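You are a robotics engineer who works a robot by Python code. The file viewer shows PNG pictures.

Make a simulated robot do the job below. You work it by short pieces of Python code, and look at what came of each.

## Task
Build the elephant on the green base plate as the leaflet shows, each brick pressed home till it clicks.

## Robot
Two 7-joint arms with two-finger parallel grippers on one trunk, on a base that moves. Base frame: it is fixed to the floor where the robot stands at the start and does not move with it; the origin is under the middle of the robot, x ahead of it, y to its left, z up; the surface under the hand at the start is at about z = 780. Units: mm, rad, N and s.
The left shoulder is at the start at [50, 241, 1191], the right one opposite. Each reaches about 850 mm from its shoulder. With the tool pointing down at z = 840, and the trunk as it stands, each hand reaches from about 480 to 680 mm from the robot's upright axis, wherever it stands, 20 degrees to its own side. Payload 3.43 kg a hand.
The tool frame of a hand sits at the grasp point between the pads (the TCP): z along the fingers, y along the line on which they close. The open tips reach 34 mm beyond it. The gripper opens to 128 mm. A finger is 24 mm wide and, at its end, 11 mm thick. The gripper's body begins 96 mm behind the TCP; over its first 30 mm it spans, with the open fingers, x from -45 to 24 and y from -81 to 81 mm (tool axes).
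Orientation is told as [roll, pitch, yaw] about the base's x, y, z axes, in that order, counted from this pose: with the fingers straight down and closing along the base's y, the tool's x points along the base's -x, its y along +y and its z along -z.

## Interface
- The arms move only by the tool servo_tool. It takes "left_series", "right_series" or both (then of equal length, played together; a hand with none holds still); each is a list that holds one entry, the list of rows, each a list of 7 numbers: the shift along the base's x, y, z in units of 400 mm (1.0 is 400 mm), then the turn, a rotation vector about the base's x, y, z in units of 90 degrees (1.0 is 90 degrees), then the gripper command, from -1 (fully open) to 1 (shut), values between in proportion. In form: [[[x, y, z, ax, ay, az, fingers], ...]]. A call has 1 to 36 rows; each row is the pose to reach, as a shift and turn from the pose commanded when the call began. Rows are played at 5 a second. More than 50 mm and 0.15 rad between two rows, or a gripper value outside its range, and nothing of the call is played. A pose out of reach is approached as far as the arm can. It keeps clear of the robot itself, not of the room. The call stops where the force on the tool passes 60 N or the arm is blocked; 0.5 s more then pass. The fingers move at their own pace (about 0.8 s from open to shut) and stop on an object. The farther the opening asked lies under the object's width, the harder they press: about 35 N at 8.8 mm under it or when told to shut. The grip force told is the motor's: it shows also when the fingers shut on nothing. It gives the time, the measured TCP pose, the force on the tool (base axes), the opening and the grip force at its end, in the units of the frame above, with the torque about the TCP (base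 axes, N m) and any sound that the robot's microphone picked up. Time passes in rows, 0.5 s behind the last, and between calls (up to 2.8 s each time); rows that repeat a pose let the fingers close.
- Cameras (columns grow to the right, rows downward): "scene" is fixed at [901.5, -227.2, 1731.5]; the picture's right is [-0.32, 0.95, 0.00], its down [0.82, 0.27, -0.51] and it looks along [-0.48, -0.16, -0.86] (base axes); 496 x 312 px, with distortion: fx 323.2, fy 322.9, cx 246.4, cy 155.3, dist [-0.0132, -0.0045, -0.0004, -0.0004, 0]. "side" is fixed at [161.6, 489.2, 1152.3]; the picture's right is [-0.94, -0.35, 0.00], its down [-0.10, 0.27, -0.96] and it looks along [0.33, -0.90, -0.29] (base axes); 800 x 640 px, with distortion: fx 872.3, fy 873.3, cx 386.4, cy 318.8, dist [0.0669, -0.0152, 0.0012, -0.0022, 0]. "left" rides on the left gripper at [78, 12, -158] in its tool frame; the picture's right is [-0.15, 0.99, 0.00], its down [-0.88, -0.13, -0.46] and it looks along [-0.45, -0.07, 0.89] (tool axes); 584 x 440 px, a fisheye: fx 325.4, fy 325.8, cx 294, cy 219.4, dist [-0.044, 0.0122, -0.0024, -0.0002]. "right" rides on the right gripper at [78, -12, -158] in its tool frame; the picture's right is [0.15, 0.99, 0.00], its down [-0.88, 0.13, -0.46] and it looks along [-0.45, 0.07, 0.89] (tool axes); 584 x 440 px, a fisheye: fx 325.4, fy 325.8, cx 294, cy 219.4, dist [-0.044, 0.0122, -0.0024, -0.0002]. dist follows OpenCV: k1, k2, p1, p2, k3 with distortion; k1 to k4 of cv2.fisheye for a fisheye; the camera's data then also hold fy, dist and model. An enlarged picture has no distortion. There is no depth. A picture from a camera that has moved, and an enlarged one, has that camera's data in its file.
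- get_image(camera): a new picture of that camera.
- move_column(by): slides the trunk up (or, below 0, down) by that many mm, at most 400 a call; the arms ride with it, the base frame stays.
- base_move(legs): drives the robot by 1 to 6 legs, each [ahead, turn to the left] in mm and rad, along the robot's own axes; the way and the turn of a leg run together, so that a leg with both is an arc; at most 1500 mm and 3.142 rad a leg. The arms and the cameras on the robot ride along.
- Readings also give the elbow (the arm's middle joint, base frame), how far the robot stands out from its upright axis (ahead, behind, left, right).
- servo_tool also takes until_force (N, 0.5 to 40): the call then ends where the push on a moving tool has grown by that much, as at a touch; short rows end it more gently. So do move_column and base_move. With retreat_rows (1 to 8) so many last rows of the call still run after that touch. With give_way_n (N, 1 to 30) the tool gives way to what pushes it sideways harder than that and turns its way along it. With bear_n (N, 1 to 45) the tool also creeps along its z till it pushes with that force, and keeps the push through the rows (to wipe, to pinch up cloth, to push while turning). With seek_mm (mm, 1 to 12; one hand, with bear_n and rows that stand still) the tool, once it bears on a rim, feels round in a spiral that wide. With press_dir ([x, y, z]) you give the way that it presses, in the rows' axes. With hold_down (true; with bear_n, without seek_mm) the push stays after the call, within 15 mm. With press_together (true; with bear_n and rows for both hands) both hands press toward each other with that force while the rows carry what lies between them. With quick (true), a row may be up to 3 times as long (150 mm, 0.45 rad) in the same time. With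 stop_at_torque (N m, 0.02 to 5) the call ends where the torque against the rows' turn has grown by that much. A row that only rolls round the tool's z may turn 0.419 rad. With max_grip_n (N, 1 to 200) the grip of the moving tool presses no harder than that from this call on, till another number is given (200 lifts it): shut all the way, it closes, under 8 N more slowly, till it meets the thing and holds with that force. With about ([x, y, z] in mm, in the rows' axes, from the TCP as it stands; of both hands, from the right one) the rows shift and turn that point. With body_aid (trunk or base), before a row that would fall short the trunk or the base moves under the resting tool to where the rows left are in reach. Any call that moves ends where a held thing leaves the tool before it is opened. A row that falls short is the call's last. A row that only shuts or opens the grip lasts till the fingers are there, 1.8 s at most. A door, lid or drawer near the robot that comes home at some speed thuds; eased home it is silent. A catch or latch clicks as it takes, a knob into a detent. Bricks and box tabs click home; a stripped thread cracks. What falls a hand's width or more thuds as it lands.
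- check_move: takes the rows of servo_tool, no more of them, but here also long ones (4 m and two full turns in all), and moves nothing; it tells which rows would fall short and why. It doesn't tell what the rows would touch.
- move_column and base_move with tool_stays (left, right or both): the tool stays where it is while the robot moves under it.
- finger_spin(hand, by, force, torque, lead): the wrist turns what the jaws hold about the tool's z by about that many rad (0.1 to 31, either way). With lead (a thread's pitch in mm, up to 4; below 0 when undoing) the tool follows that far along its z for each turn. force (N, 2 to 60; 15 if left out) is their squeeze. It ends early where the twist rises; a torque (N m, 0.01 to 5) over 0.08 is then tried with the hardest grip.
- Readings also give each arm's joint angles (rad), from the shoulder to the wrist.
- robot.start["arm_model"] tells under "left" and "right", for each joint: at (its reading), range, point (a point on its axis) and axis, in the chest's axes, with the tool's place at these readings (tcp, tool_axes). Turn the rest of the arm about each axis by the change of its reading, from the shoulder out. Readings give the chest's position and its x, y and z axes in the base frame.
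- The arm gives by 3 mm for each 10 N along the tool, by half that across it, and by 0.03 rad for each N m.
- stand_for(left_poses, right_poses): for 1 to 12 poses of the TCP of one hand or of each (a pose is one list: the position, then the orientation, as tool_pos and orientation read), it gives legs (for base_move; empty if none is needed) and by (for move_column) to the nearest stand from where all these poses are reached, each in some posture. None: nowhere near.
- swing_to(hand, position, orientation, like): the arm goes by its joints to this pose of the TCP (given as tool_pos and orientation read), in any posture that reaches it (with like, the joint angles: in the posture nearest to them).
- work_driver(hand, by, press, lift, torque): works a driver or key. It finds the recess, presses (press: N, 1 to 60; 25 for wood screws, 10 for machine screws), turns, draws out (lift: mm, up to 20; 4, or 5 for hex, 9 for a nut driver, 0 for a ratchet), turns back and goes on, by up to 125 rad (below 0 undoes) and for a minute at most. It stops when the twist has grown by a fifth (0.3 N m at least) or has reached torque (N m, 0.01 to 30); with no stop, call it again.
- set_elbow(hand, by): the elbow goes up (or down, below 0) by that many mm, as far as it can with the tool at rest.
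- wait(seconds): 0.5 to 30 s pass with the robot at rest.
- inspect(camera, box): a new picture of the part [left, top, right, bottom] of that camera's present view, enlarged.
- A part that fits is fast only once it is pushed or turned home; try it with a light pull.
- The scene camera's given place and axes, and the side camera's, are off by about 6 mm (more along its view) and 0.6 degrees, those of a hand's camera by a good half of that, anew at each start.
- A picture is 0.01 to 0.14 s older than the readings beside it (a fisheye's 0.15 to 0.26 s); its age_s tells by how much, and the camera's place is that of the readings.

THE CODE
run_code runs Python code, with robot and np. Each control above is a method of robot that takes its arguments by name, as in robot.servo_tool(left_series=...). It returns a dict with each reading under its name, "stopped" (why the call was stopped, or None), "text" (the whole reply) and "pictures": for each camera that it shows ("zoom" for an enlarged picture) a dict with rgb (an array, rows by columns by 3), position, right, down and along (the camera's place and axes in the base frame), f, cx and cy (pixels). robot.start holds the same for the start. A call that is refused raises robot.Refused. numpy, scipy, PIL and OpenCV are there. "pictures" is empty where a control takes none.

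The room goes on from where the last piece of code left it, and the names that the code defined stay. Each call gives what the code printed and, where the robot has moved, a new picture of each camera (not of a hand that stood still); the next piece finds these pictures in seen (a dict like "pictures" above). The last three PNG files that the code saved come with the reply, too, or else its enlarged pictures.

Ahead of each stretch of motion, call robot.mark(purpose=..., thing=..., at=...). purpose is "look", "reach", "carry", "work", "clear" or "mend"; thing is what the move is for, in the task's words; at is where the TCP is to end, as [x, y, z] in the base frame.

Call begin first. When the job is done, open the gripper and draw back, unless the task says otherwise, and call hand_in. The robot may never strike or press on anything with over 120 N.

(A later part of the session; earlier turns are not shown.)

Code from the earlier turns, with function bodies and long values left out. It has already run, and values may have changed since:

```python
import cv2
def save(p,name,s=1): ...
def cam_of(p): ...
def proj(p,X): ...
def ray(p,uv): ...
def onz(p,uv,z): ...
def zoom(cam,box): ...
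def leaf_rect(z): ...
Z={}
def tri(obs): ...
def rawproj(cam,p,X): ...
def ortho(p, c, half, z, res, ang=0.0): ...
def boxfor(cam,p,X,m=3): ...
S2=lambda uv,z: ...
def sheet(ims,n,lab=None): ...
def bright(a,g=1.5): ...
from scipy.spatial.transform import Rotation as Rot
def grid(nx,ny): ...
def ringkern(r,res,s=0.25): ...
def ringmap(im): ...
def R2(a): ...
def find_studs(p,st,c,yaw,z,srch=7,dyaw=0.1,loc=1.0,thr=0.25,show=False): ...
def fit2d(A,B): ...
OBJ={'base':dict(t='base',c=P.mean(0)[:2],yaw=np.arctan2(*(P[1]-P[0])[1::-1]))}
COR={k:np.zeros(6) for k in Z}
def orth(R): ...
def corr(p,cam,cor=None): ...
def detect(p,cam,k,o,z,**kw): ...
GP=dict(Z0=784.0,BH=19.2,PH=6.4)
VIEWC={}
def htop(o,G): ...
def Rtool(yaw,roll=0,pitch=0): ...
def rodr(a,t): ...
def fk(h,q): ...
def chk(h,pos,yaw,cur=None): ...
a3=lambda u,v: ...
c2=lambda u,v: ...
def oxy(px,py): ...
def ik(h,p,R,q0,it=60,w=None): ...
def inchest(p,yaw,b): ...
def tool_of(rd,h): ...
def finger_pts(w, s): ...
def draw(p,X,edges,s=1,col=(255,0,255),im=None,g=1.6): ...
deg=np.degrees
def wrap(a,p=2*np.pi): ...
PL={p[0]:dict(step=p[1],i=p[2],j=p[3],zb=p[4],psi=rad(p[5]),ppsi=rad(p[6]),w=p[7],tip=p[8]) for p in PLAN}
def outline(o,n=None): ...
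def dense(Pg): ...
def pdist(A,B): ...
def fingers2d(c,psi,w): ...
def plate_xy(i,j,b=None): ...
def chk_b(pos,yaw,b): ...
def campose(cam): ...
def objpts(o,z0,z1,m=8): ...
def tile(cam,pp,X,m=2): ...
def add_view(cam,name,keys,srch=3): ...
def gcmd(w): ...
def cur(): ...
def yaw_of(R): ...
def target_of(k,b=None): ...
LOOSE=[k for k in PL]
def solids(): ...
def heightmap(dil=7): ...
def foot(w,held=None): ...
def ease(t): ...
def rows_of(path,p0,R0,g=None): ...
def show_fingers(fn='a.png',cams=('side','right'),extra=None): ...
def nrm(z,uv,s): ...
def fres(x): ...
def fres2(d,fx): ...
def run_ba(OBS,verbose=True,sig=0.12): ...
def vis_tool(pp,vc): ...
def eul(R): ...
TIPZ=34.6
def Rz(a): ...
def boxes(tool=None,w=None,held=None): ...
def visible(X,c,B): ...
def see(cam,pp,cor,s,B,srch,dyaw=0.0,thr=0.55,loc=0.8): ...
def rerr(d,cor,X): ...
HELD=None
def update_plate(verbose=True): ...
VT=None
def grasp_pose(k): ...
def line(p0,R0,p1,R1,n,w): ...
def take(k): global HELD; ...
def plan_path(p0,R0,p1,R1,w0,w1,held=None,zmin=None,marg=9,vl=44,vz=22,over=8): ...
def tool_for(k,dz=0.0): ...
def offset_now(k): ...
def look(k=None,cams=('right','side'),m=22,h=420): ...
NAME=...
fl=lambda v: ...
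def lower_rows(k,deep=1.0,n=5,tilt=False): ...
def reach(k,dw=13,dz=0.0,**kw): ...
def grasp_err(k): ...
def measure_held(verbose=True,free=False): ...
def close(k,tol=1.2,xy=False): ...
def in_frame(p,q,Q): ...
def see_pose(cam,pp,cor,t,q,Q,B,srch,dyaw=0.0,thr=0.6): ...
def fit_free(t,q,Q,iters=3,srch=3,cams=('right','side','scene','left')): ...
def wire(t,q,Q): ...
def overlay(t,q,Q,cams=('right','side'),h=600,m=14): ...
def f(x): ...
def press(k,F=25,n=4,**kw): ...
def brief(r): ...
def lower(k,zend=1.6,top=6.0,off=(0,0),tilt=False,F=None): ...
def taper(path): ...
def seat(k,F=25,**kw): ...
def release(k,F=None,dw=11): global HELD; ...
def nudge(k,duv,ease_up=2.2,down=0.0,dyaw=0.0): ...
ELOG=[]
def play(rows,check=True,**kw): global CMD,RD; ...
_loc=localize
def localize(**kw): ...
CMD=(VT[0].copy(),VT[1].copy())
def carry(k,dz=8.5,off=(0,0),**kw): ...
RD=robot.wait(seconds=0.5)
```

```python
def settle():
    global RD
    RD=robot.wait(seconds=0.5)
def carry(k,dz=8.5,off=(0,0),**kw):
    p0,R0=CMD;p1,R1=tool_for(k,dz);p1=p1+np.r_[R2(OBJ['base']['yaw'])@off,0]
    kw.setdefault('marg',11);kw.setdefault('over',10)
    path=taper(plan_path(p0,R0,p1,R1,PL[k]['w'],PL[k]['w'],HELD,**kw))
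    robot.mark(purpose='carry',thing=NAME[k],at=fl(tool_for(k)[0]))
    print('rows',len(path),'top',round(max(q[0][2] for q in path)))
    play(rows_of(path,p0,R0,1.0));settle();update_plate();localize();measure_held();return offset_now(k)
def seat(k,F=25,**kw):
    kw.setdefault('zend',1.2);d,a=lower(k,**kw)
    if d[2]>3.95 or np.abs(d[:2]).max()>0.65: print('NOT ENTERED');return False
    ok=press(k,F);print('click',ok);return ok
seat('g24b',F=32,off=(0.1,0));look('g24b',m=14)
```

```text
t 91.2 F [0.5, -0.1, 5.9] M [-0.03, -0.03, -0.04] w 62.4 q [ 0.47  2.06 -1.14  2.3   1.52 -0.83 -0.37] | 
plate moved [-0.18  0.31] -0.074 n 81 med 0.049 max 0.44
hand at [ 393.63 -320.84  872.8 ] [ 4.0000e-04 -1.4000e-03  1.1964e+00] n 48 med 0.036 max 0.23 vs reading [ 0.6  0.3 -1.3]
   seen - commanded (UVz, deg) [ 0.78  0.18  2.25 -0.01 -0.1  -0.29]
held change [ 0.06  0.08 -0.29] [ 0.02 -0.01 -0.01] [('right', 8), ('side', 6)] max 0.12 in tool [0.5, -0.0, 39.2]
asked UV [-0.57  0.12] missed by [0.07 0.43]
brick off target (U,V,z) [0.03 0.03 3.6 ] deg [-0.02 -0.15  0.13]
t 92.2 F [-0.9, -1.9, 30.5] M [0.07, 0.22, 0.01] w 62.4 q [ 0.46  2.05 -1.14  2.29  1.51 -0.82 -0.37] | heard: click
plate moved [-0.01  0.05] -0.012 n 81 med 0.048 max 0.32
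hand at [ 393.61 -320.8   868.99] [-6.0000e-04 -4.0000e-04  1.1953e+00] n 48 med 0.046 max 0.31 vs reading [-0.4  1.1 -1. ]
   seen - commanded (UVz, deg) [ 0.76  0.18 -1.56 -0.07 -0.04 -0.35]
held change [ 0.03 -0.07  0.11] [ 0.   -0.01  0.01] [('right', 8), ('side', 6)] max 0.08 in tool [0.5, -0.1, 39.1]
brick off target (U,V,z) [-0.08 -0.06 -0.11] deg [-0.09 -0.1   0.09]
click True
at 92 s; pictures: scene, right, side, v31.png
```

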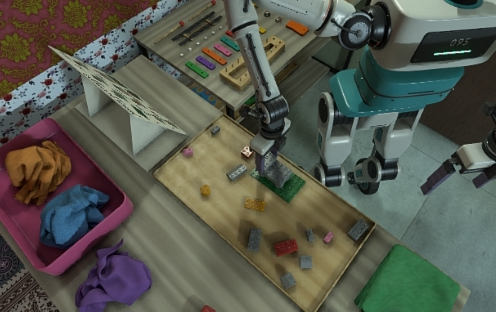

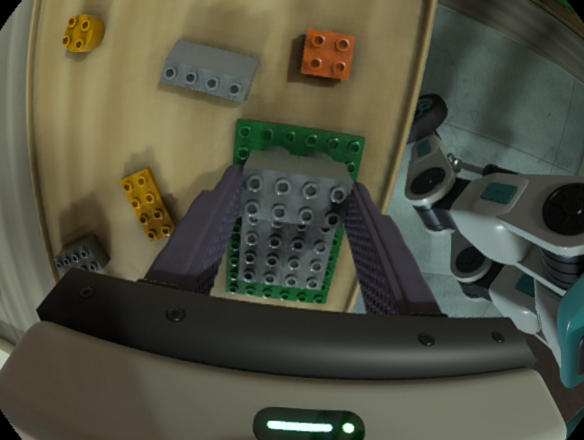

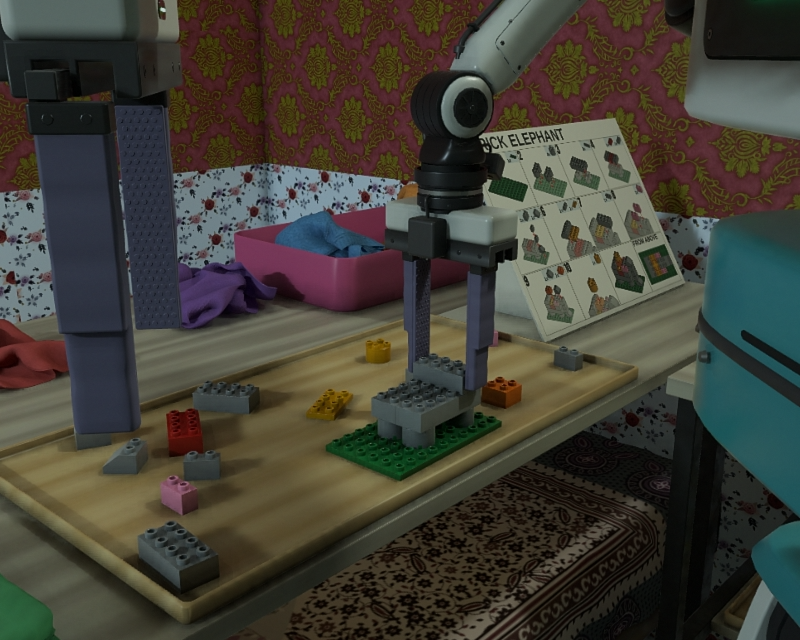

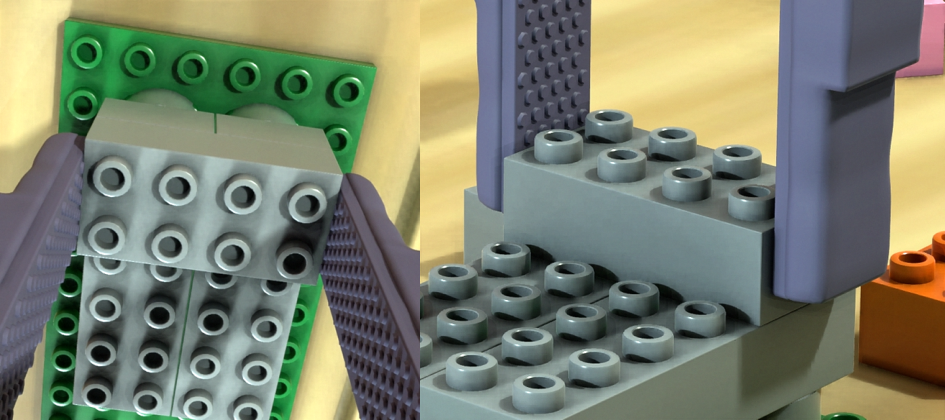

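```python
_rel=release
def release(k,**kw):
    global CMD
    _rel(k,**kw);CMD=(VT[0].copy(),VT[1].copy())
def fetch(k,dz=8.5,off=(0,0),dw=13,**kw):
    reach(k,dw=dw,over=12,marg=11)
    p1,R1=grasp_pose(k);e=R1.T@(VT[0]-p1)
    assert abs(e[0])<2.5 and abs(e[1])<3 and -4<e[2]<1.5 and np.linalg.norm(RD['right_ft_force'])<3.5,'grasp pose off'
    close(k,tol=9);assert abs(RD['right_gripper_width']-(PL[k]['w']-1.8))<1.2,'grip width off'
    return carry(k,dz=dz,off=off,**kw)
PL['red']['tip']=5
release('g24b');fetch('red',off=(4,0));look('red',m=14)
```

```text
t 93.3 F [-0.3, -0.1, -0.1] M [-0.04, -0.01, 0.0] w 75.4 q [ 0.46  2.05 -1.14  2.3   1.51 -0.82 -0.36] | 
plate moved [-0.08 -0.08] -0.021 n 88 med 0.056 max 0.35
hand at [ 393.4  -320.92  869.08] [-1.0000e-04  4.0000e-04  1.1953e+00] n 55 med 0.04 max 0.29 vs reading [-0.4  1.2 -1.1]
   seen - commanded (UVz, deg) [  0.55   0.35 -12.91  -0.04   0.    -0.36]
height change 0.09
rows 16 top 911
t 97.0 F [0.2, 0.3, -0.4] M [0.0, 0.02, 0.0] w 77.5 q [ 0.69  0.98 -0.66  1.4   1.11 -1.6   0.04] | 
hand at [ 624.49 -192.43  824.75] [-0.0017 -0.001   0.619 ] n 30 med 0.021 max 0.11 vs reading [-1.4  0.5 -0.6]
   seen - commanded (UVz, deg) [ 0.81 -0.11 -0.02 -0.11  0.    0.12]
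grasp error in tool axes [-0.7   0.42  0.02] deg [ 0.1  -0.06 -0.12] tips over floor 4.98
t 98.4 F [-0.3, -0.4, 0.1] M [0.02, -0.04, -0.02] w 62.5 q [ 0.69  0.98 -0.66  1.4   1.11 -1.6   0.04] | 
hand at [ 624.61 -192.62  824.48] [-0.0017 -0.0017  0.6187] n 21 med 0.014 max 0.15 vs reading [-1.3  0.3 -0.7]
   seen - commanded (UVz, deg) [ 0.7  -0.31 -0.29 -0.13 -0.03  0.1 ]
held change [-0.09  0.17 -0.04] [ 0.01 -0.01  0.03] [('right', 8)] max 0.05 in tool [0.7, 0.1, 39.4]
rows 16 top 914
t 101.9 F [-0.3, 0.6, -0.3] M [0.03, 0.03, 0.0] w 62.5 q [ 0.38  1.98 -0.96  2.3   1.51 -0.92 -0.26] | 
plate moved [ 0.03 -0.  ] 0.021 n 66 med 0.059 max 0.31
hand at [ 407.47 -287.4   877.86] [0.0026 0.0012 1.1965] n 44 med 0.033 max 0.2 vs reading [-0.1  0.5 -0.9]
   seen - commanded (UVz, deg) [-0.1  -0.49  0.03  0.25  0.15  0.02]
held change [ 0.07 -0.01 -0.09] [ 0.01 -0.03 -0.06] [('right', 8), ('side', 5)] max 0.16 in tool [0.7, -0.0, 39.4]
brick off target (U,V,z) [ 3.92 -0.53  8.44] deg [ 0.22  0.13 -0.06]
at 102 s; pictures: scene, right, side, v32.png
```

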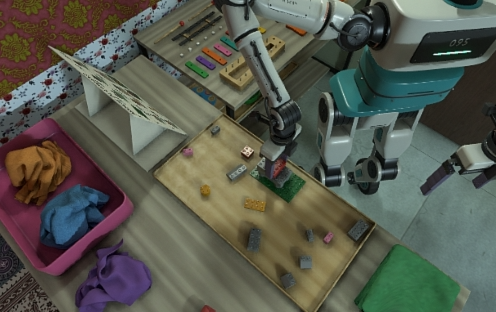

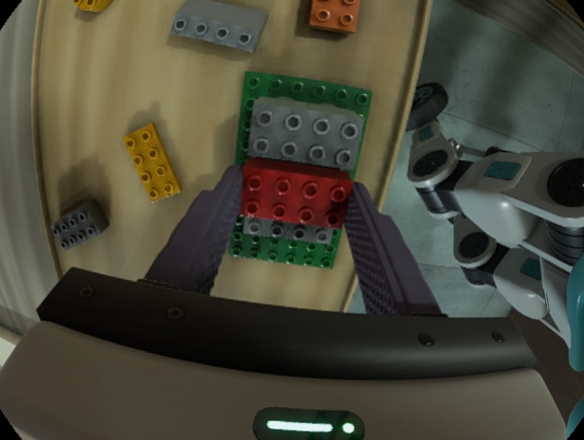

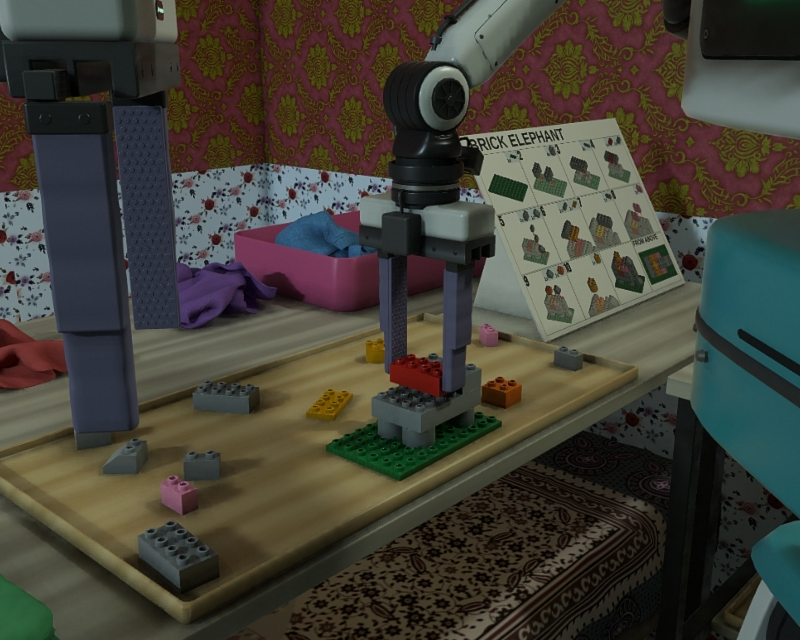

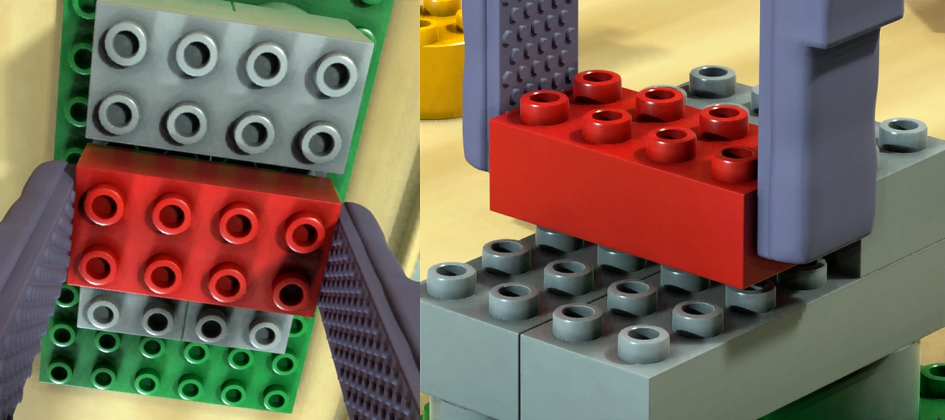

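```python
seat('red',F=32,off=(0.1,-0.2));look('red',m=14)
o=OBJ['g24c'];X=objpts(o,GP['Z0'],GP['Z0']+24,30)
zl_=corr(tile('left',campose('left'),X),'left',COR['left']+VIEWC['left1']);zs_=corr(tile('scene',Z['scene'],X),'scene')
ims=[]
for z in(zl_,zs_):
    im=bright(ortho(z,o['c'],(70,50),GP['Z0']+10.3,0.16,o['yaw']),1.7).copy()
    for s in(1,-1):
        cv2.rectangle(im,(int((70+s*36.5)/0.16),int((50-12)/0.16)),(int((70+s*47.5)/0.16),int((50+12)/0.16)),(255,0,255),1)
    ims.append(im)
save(sheet(ims,2),'rim.png')
```

```text
t 103.9 F [-0.6, -1.3, 8.2] M [-0.06, 0.04, 0.05] w 62.5 q [ 0.37  1.98 -0.98  2.3   1.49 -0.9  -0.26] | 
plate moved [ 0.58 -0.  ] -0.026 n 68 med 0.058 max 0.27
hand at [ 406.01 -290.82  872.93] [8.0000e-04 1.3000e-03 1.1971e+00] n 39 med 0.045 max 0.18 vs reading [-0.8  1.3 -0.6]
   seen - commanded (UVz, deg) [ 0.01 -0.8   2.35  0.14  0.16 -0.01]
held change [ 0.01 -0.01 -0.02] [ 0.01 -0.02  0.  ] [('right', 8), ('side', 5)] max 0.16 in tool [0.7, -0.0, 39.5]
asked UV [-3.82  0.33] missed by [ 0.11 -0.23]
brick off target (U,V,z) [-0.01  0.02  3.5 ] deg [0.11 0.12 0.  ]
t 104.9 F [-3.0, -3.7, 30.9] M [0.0, 0.19, 0.0] w 62.5 q [ 0.36  1.96 -0.98  2.29  1.48 -0.9  -0.25] | heard: click
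plate moved [0.01 0.03] -0.016 n 68 med 0.057 max 0.28
hand at [ 405.98 -290.63  869.36] [-0.002   0.0031  1.1968] n 39 med 0.028 max 0.24 vs reading [ 1.   0.2 -0.9]
   seen - commanded (UVz, deg) [ 0.1  -0.81 -1.23 -0.02  0.26 -0.02]
held change [-0.02 -0.02  0.12] [ 0.02 -0.01 -0.05] [('right', 8), ('side', 6)] max 0.14 in tool [0.7, -0.0, 39.3]
brick off target (U,V,z) [0.02 0.01 0.04] deg [-0.06  0.2  -0.05]
click True
at 105 s; pictures: scene, right, side, v33.png, rim.png
```

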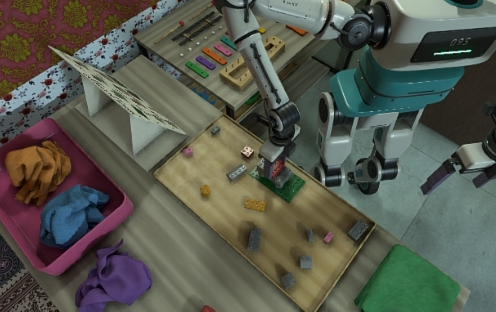

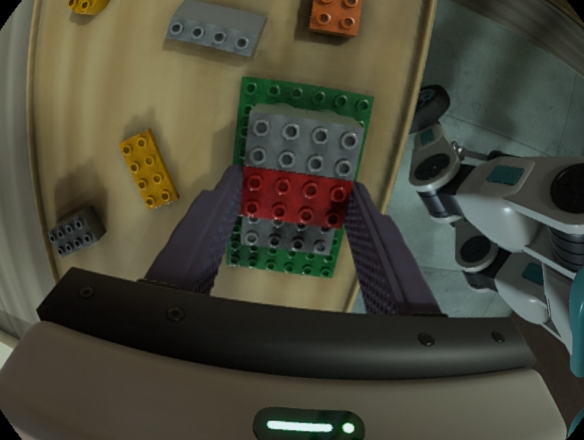

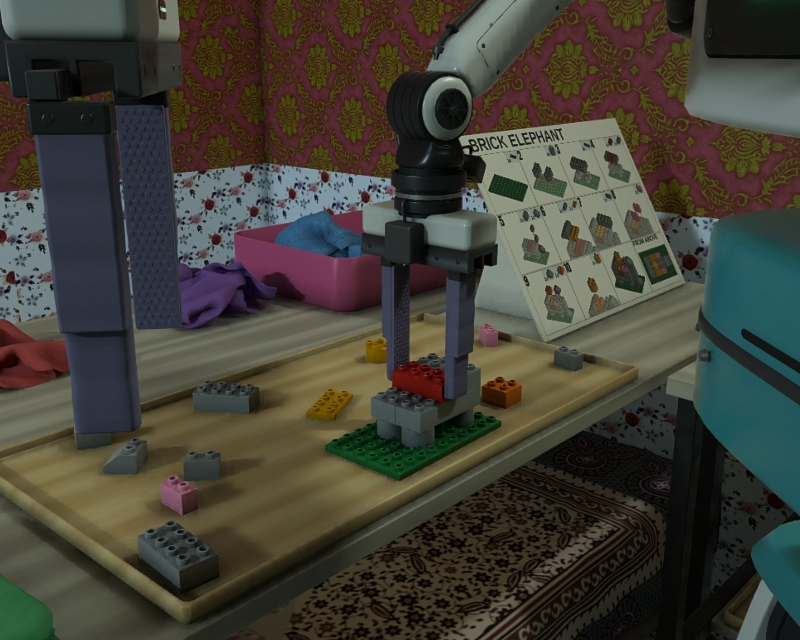

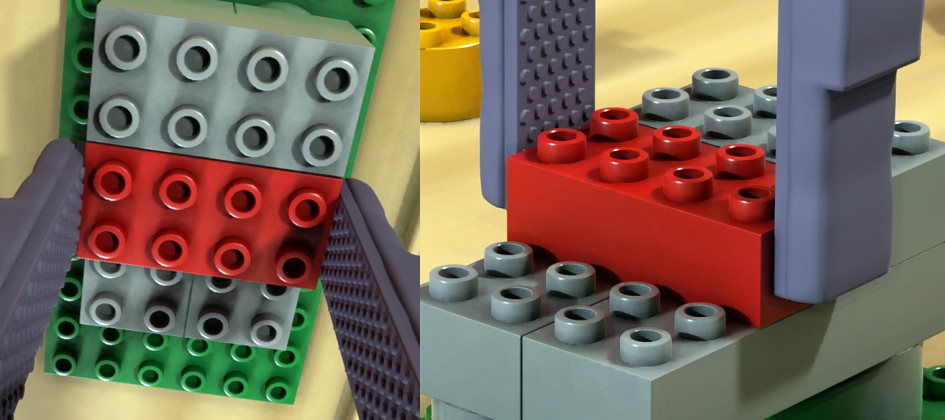

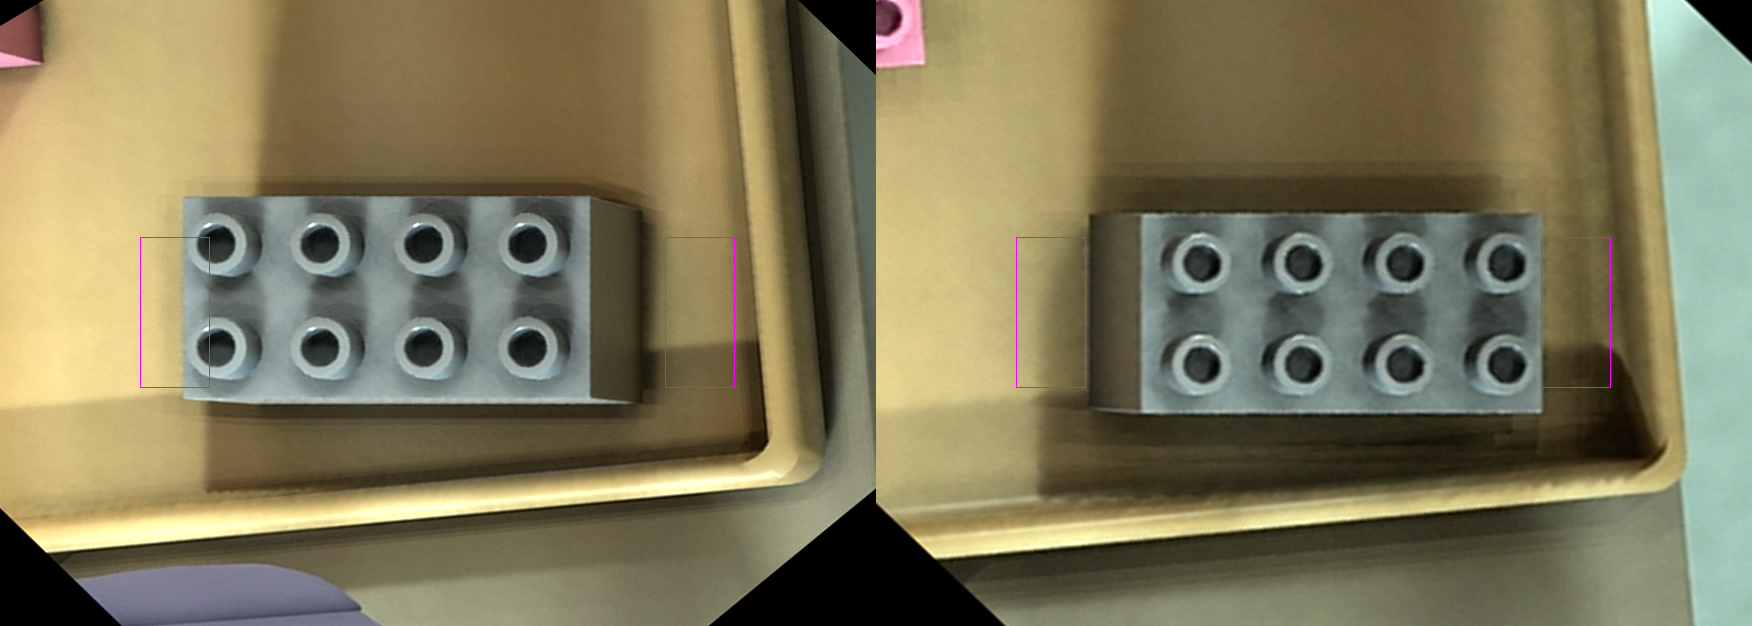

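```python
def grasp_pose(k):
    p=PL[k];o=OBJ[k];psi=p['psi']+wrap(o['yaw']-p['psi'],np.pi/2)
    R=Rtool(psi);pos=np.r_[o['c'],GP['Z0']+p['tip']+TIPZ]+R@[p.get('dx',0),p.get('dy',0),0]
    if p.get('lean'):
        tip=pos+R@[0,0,TIPZ];R=R@Rot.from_rotvec([0,p['lean'],0]).as_matrix();pos=tip-R@[0,0,TIPZ]
    return pos,R
PL['g24c'].update(tip=6,dy=-1.5);print(grasp_pose('g24c')[1][:,1],R2(OBJ['g24c']['yaw'])[:,0])
release('red');reach('g24c',dw=9.5,over=6,marg=20,vz=16);look(dict(OBJ['g24c'],z=GP['Z0']),m=20)
```

```text
[-0.8815829   0.47202922  0.        ] [-0.8815829   0.47202922]
t 106.0 F [0.1, -0.3, -0.4] M [-0.01, 0.03, -0.01] w 75.2 q [ 0.36  1.97 -0.97  2.3   1.48 -0.9  -0.24] | 
plate moved [-0.18  0.47] -0.035 n 76 med 0.058 max 0.24
hand at [ 405.39 -289.65  870.43] [-0.0028  0.0029  1.1974] n 48 med 0.03 max 0.2 vs reading [ 0.1  0.  -0.6]
   seen - commanded (UVz, deg) [ 8.000e-01  6.000e-02 -1.174e+01 -6.000e-02  2.500e-01  1.000e-02]
height change 1.07
rows 21 top 914
t 110.5 F [0.4, 0.4, -0.5] M [0.01, -0.01, -0.02] w 73.1 q [ 0.82  0.73 -0.98  1.74  1.05 -1.68  0.18] | 
hand at [508.04  -5.05 826.1 ] [-0.0016 -0.0041  1.0865] n 14 med 0.015 max 0.06 vs reading [-0.3  0.9  1.5]
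   seen - commanded (UVz, deg) [-1.69 -0.6   0.33 -0.12 -0.23  0.42]
grasp error in tool axes [ 1.78 -0.73 -0.33] deg [ 0.09 -0.24 -0.42] tips over floor 6.33
at 111 s; pictures: scene, right, side, v34.png
```

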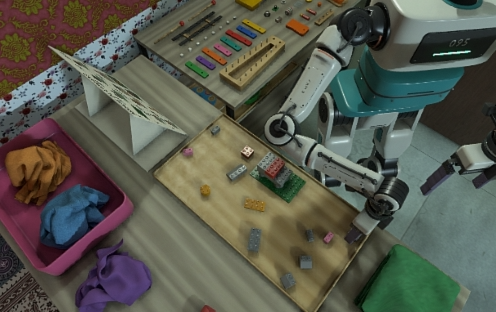

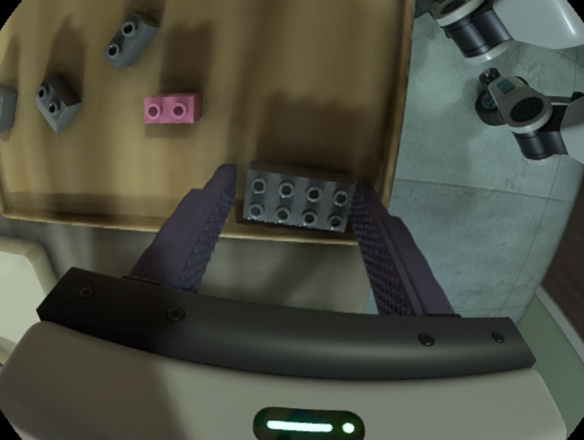

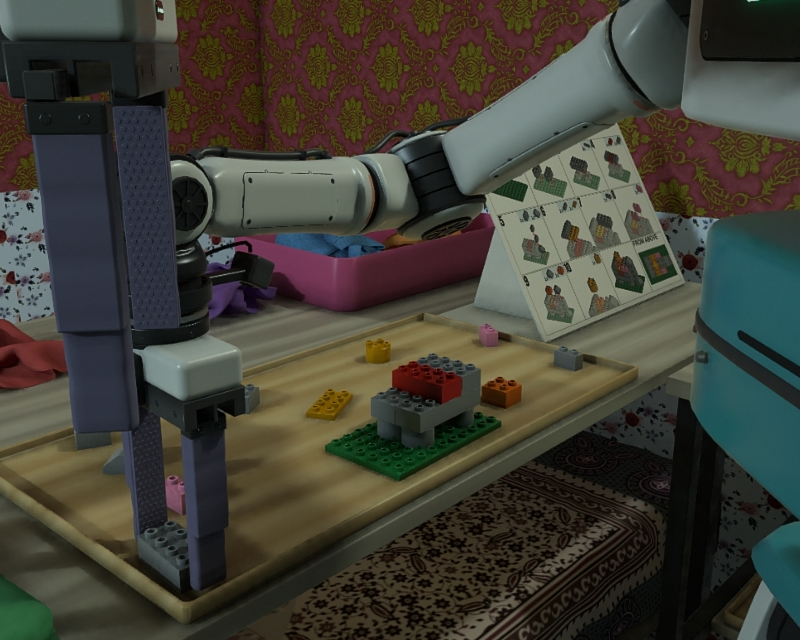

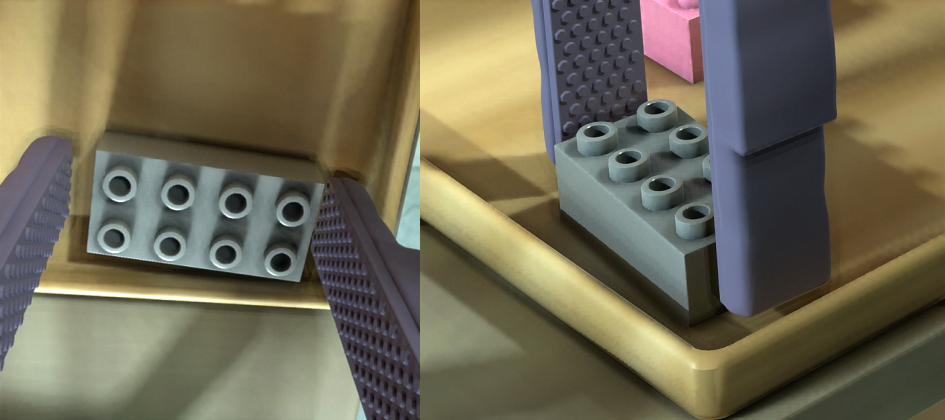

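```python
def take(k):
    global HELD
    LOOSE.remove(k);p,R=localize();o=OBJ[k];pb=R.T@(np.r_[o['c'],GP['Z0']]-p);pb[1]=0
    HELD=dict(t=o['t'],k=k,p=pb,R=R.T@Rz(o['yaw']));measure_held()
close('g24c',tol=9);carry('g24c',off=(4,0));look('g24c',m=14)
```

```text
t 111.7 F [0.0, 0.0, 0.0] M [-0.01, 0.01, -0.01] w 62.4 q [ 0.82  0.73 -0.98  1.74  1.05 -1.68  0.18] | 
hand at [507.92  -4.89 824.88] [ 1.000e-04 -5.100e-03  1.086e+00] n 6 med 0.007 max 0.02 vs reading [-0.3  0.9  0.3]
   seen - commanded (UVz, deg) [-1.54 -0.38 -0.89 -0.03 -0.29  0.39]
held change [0.31 0.56 0.13] [0.04 0.02 0.63] [('right', 8), ('side', 4)] max 0.08 in tool [-2.1, -0.0, 39.6]
rows 18 top 914
t 115.4 F [0.7, 0.1, -0.3] M [0.0, -0.02, 0.0] w 62.4 q [ 0.51  1.84 -0.98  2.3   1.46 -1.08 -0.18] | 
plate moved [ 0.03 -0.01] 0.036 n 53 med 0.048 max 0.21
hand at [ 418.09 -260.69  877.45] [ 0.002  -0.0065  1.1958] n 35 med 0.034 max 0.15 vs reading [-0.6  1.3 -0.8]
   seen - commanded (UVz, deg) [-0.79 -0.42 -0.6   0.14 -0.11  0.34]
held change [-0.07 -0.29  0.48] [0.02 0.01 0.01] [('right', 8), ('side', 6)] max 0.11 in tool [-1.9, -0.1, 39.1]
brick off target (U,V,z) [ 2.92 -0.43  8.39] deg [ 0.16 -0.12  0.31]
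at 116 s; pictures: scene, right, side, v35.png
```

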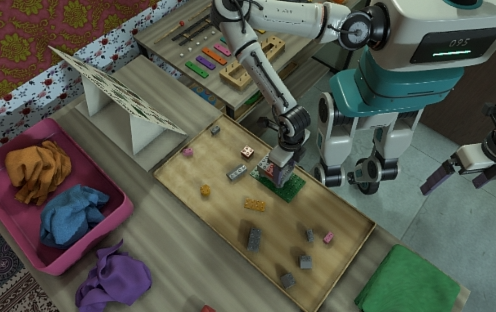

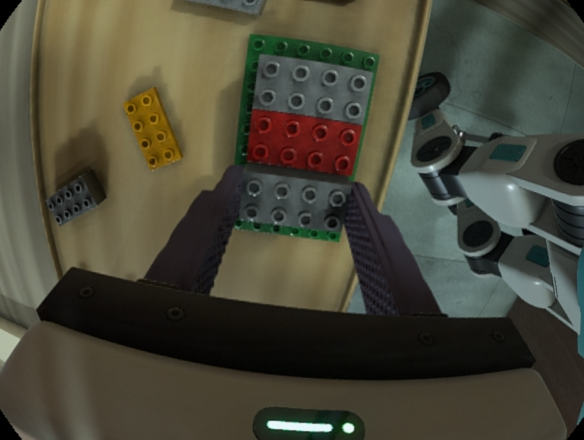

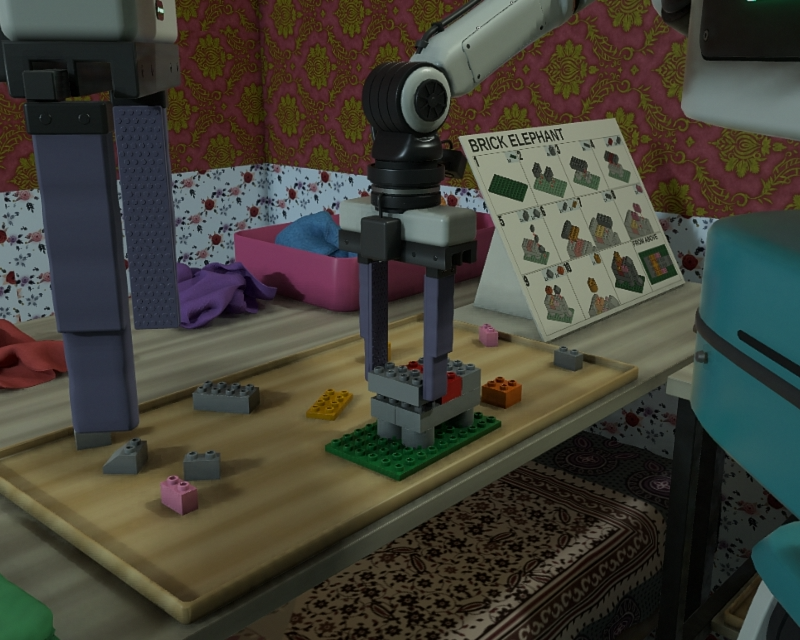

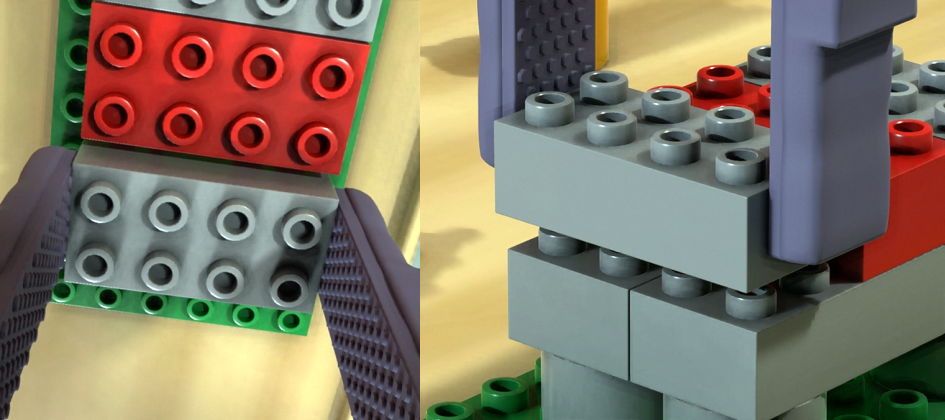

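```python
seat('g24c',F=32,off=(0.1,0));look('g24c',m=14)
```

```text
t 117.3 F [-1.3, -0.1, 4.8] M [-0.04, -0.01, -0.02] w 62.4 q [ 0.5   1.85 -0.99  2.29  1.44 -1.05 -0.18] | 
plate moved [ 0.21 -0.26] -0.164 n 54 med 0.055 max 0.21
hand at [ 416.86 -263.57  872.5 ] [ 0.0019 -0.0076  1.1877] n 35 med 0.034 max 0.15 vs reading [ 0.6  0.2 -1.1]
   seen - commanded (UVz, deg) [-1.06 -0.79  1.64  0.14 -0.17  0.19]
held change [ 0.01  0.04 -0.06] [ 0.01 -0.01 -0.02] [('right', 8), ('side', 6)] max 0.1 in tool [-1.9, -0.0, 39.2]
asked UV [-2.82  0.43] missed by [-0.31 -0.36]
brick off target (U,V,z) [ 0.04 -0.03  3.37] deg [ 0.15 -0.19 -0.  ]
t 118.4 F [-2.9, -3.8, 31.5] M [-0.04, 0.19, 0.02] w 62.4 q [ 0.5   1.83 -1.    2.28  1.43 -1.05 -0.17] | heard: click
plate moved [0.01 0.03] -0.009 n 54 med 0.051 max 0.2
hand at [ 416.74 -263.4   869.04] [-0.0029 -0.0061  1.1873] n 35 med 0.046 max 0.16 vs reading [0.1 0.3 0.2]
   seen - commanded (UVz, deg) [-1.01 -0.8  -1.82 -0.14 -0.08  0.17]
held change [-0.    0.02  0.01] [0.01 0.01 0.  ] [('right', 8), ('side', 6)] max 0.08 in tool [-1.9, -0.0, 39.2]
brick off target (U,V,z) [ 0.07 -0.03 -0.08] deg [-0.11 -0.12 -0.02]
click True
at 118 s; pictures: scene, right, side, v36.png
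```

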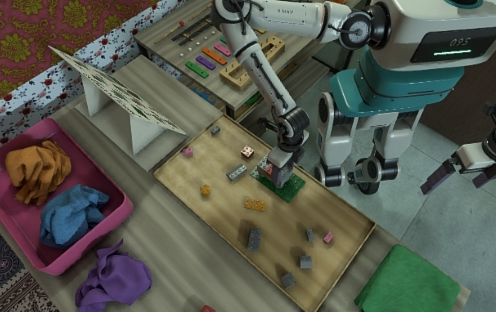

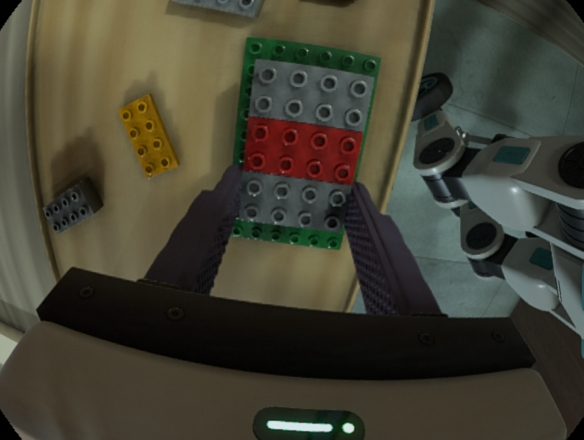

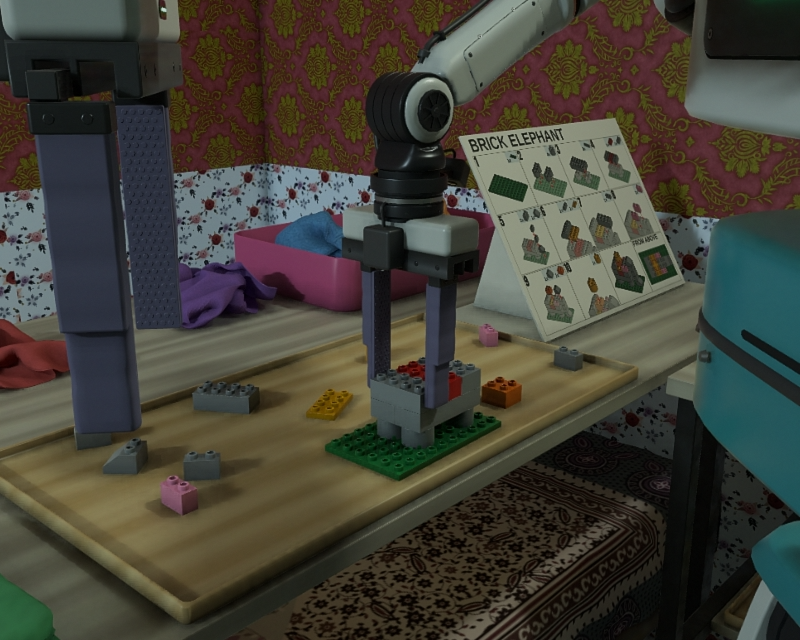

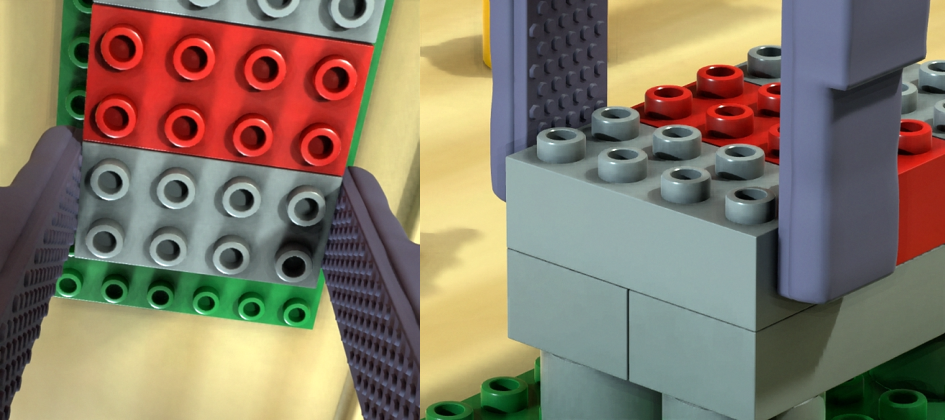

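```python
PL['s22b'].update(tip=7,dx=2);print(deg(target_of('s22b')['yaw']))
release('g24c');fetch('s22b',dw=12);look('s22b',m=20)
```

```text
158.27696787709127
t 119.5 F [-0.5, -0.1, 0.7] M [0.07, -0.04, 0.02] w 75.2 q [ 0.5   1.85 -1.    2.29  1.44 -1.04 -0.18] | 
plate moved [-0.   -0.14] -0.009 n 61 med 0.061 max 0.18
hand at [ 416.69 -263.86  869.14] [ 0.0018 -0.0114  1.1874] n 44 med 0.041 max 0.19 vs reading [0.2 0.1 0.2]
   seen - commanded (UVz, deg) [ -1.24  -0.74 -13.53   0.13  -0.39   0.17]
height change 0.1
rows 28 top 911
t 125.4 F [0.2, 0.0, -0.6] M [-0.01, 0.01, -0.02] w 44.2 q [ 1.    0.69 -0.74  0.83  0.96 -1.58  1.23] | 
hand at [ 708.85 -164.17  828.3 ] [ 7.000e-04  6.100e-03 -8.191e-01] n 16 med 0.027 max 0.09 vs reading [-0.2 -0.5  1.5]
   seen - commanded (UVz, deg) [-0.62 -0.16  1.53  0.3  -0.19  0.  ]
grasp error in tool axes [-0.65 -0.52 -1.53] deg [-0.04  0.35 -0.  ] tips over floor 8.53
t 126.7 F [0.8, 0.5, -0.4] M [-0.02, 0.02, 0.01] w 30.3 q [ 1.    0.69 -0.74  0.84  0.96 -1.58  1.23] | 
hand at [ 708.7  -163.9   826.04] [ 0.0009  0.006  -0.8178] n 14 med 0.031 max 0.12 vs reading [-0.4 -0.4 -0.8]
   seen - commanded (UVz, deg) [-0.42  0.07 -0.73  0.29 -0.19  0.08]
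held change [-0.01  0.02 -0.07] [-0.    0.   -0.15] [('right', 2)] max 0.08 in tool [-1.9, 0.0, 40.9]
rows 28 top 864
t 132.4 F [-1.8, -0.3, -0.3] M [0.01, -0.02, -0.02] w 30.3 q [ 0.41  1.58 -0.85  2.22  1.3  -1.23 -0.04] | 
plate moved [-0.09 -0.03] 0.007 n 58 med 0.056 max 0.3
hand at [ 433.71 -218.15  841.61] [0.0023 0.0082 1.1932] n 29 med 0.025 max 0.12 vs reading [-0.6  0.5 -0.7]
   seen - commanded (UVz, deg) [-0.09  1.28  0.6   0.07  0.12 -0.13]
held change [0.15 0.21 0.09] [-0.   -0.    0.24] [('right', 2), ('side', 1)] max 0.03 in tool [-2.1, -0.0, 40.8]
brick off target (U,V,z) [0.21 1.13 9.19] deg [0.07 0.13 0.1 ]
at 133 s; pictures: scene, right, side, v37.png
```

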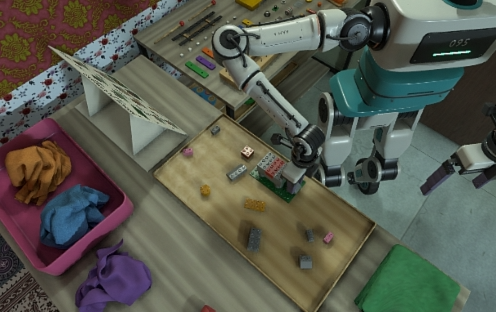

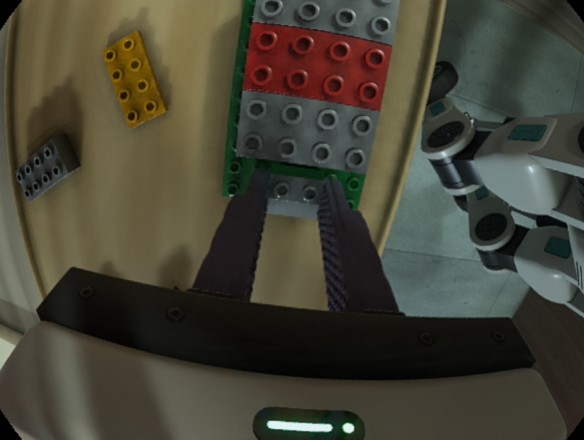

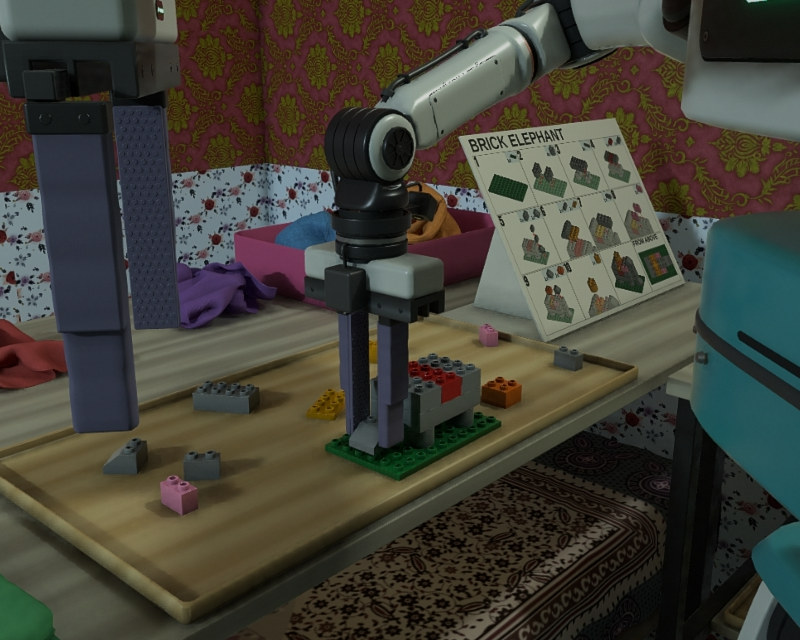

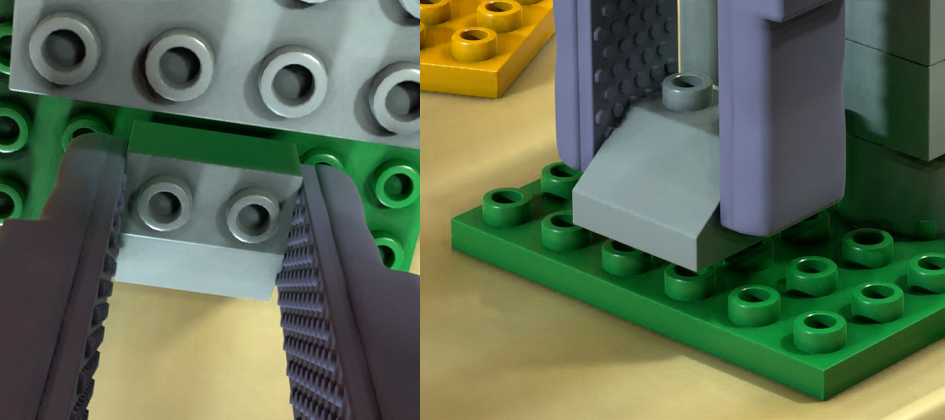

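```python
seat('s22b',F=25,off=(0,0.2));look('s22b',m=20)
```

```text
t 134.2 F [-1.6, -1.6, 12.0] M [0.07, 0.16, 0.07] w 30.3 q [ 0.4   1.57 -0.86  2.2   1.29 -1.22 -0.05] | 
plate moved [-0.    0.02] -0.009 n 57 med 0.048 max 0.32
hand at [ 435.39 -219.2   836.65] [0.0028 0.0068 1.1931] n 29 med 0.025 max 0.11 vs reading [-0.6  0.4 -1.4]
   seen - commanded (UVz, deg) [-0.18  0.28  3.63  0.11  0.05 -0.03]
held change [ 0.01  0.01 -0.03] [ 0.   -0.   -0.05] [('right', 2)] max 0.03 in tool [-2.1, -0.1, 40.9]
asked UV [-0.21 -0.93] missed by [-0.14 -1.02]
brick off target (U,V,z) [-0.09 -0.8   4.2 ] deg [0.1  0.05 0.05]
NOT ENTERED
at 134 s; pictures: scene, right, side, v38.png
```

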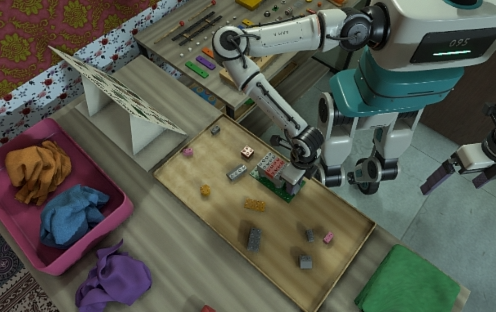

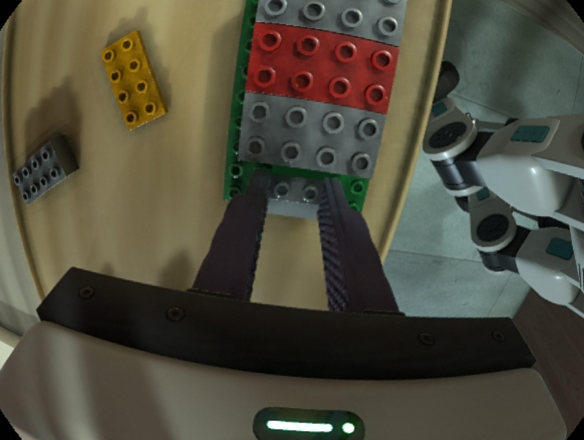

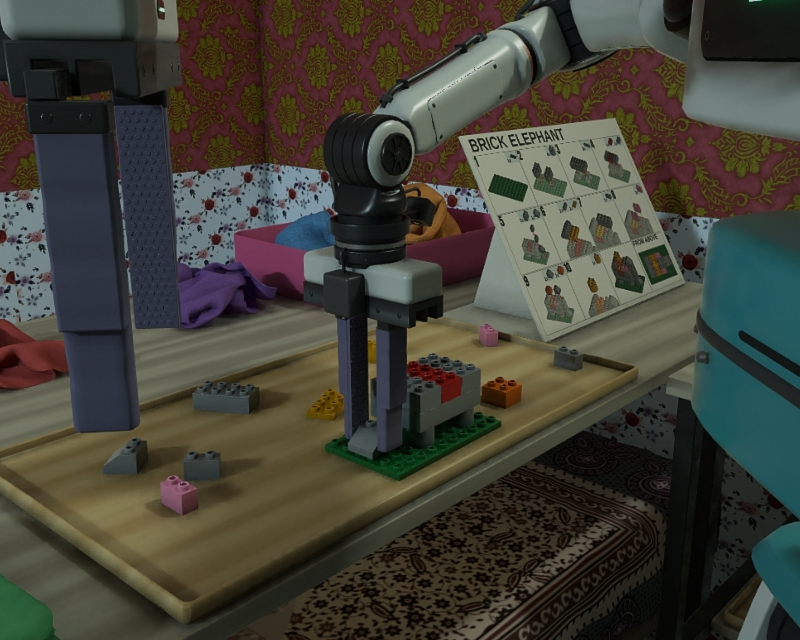

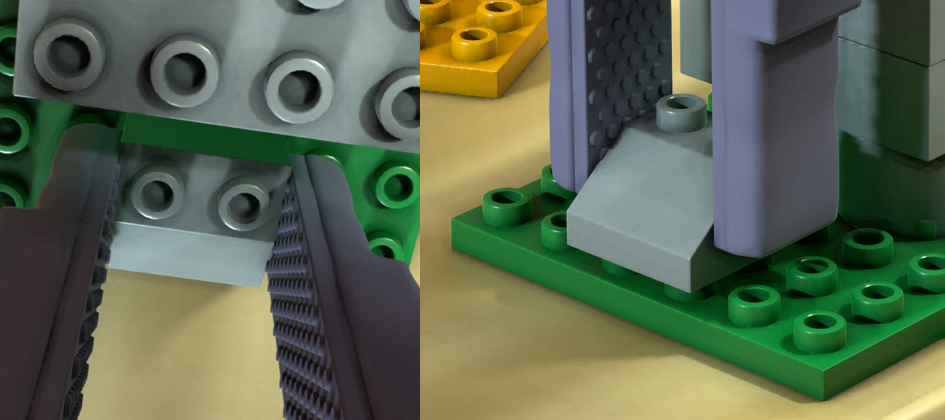

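```python
d,a=nudge('s22b',(0.1,0.85),ease_up=4.4,down=-0.8)
if d[2]<3.9 and np.abs(d[:2]).max()<0.65: print(press('s22b',25))
look('s22b',m=20)
```

```text
t 135.2 F [-0.1, -1.1, 6.1] M [-0.08, 0.01, -0.03] w 30.3 q [ 0.4   1.56 -0.86  2.21  1.28 -1.23 -0.04] | 
plate moved [-0.1   0.05] 0.124 n 57 med 0.05 max 0.27
hand at [ 434.4  -218.51  835.96] [6.000e-04 7.600e-03 1.193e+00] n 29 med 0.022 max 0.16 vs reading [-0.2  0.5 -0.6]
   seen - commanded (UVz, deg) [-0.04  0.52  2.13 -0.02  0.09 -0.04]
held change [-0.    0.06 -0.16] [0.   0.   0.07] [('right', 2), ('side', 1)] max 0.02 in tool [-2.2, -0.0, 41.0]
brick off target (U,V,z) [0.19 0.06 3.34] deg [-0.02  0.09 -0.01]
t 136.2 F [-2.5, -3.7, 24.8] M [0.01, 0.1, 0.02] w 30.3 q [ 0.4   1.56 -0.86  2.2   1.28 -1.22 -0.05] | heard: click
plate moved [0.01 0.07] -0.003 n 54 med 0.044 max 0.28
hand at [ 434.42 -218.45  832.4 ] [2.0000e-04 7.6000e-03 1.1926e+00] n 29 med 0.024 max 0.16 vs reading [ 0.1  1.3 -1.1]
   seen - commanded (UVz, deg) [ 0.02  0.51 -1.42 -0.04  0.09 -0.06]
held change [-0.01 -0.09  0.17] [-0.   -0.   -0.01] [('right', 2), ('side', 1)] max 0.03 in tool [-2.1, -0.1, 40.9]
brick off target (U,V,z) [ 0.1   0.   -0.05] deg [-0.05  0.09 -0.04]
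True
at 136 s; pictures: scene, right, side, v39.png
```

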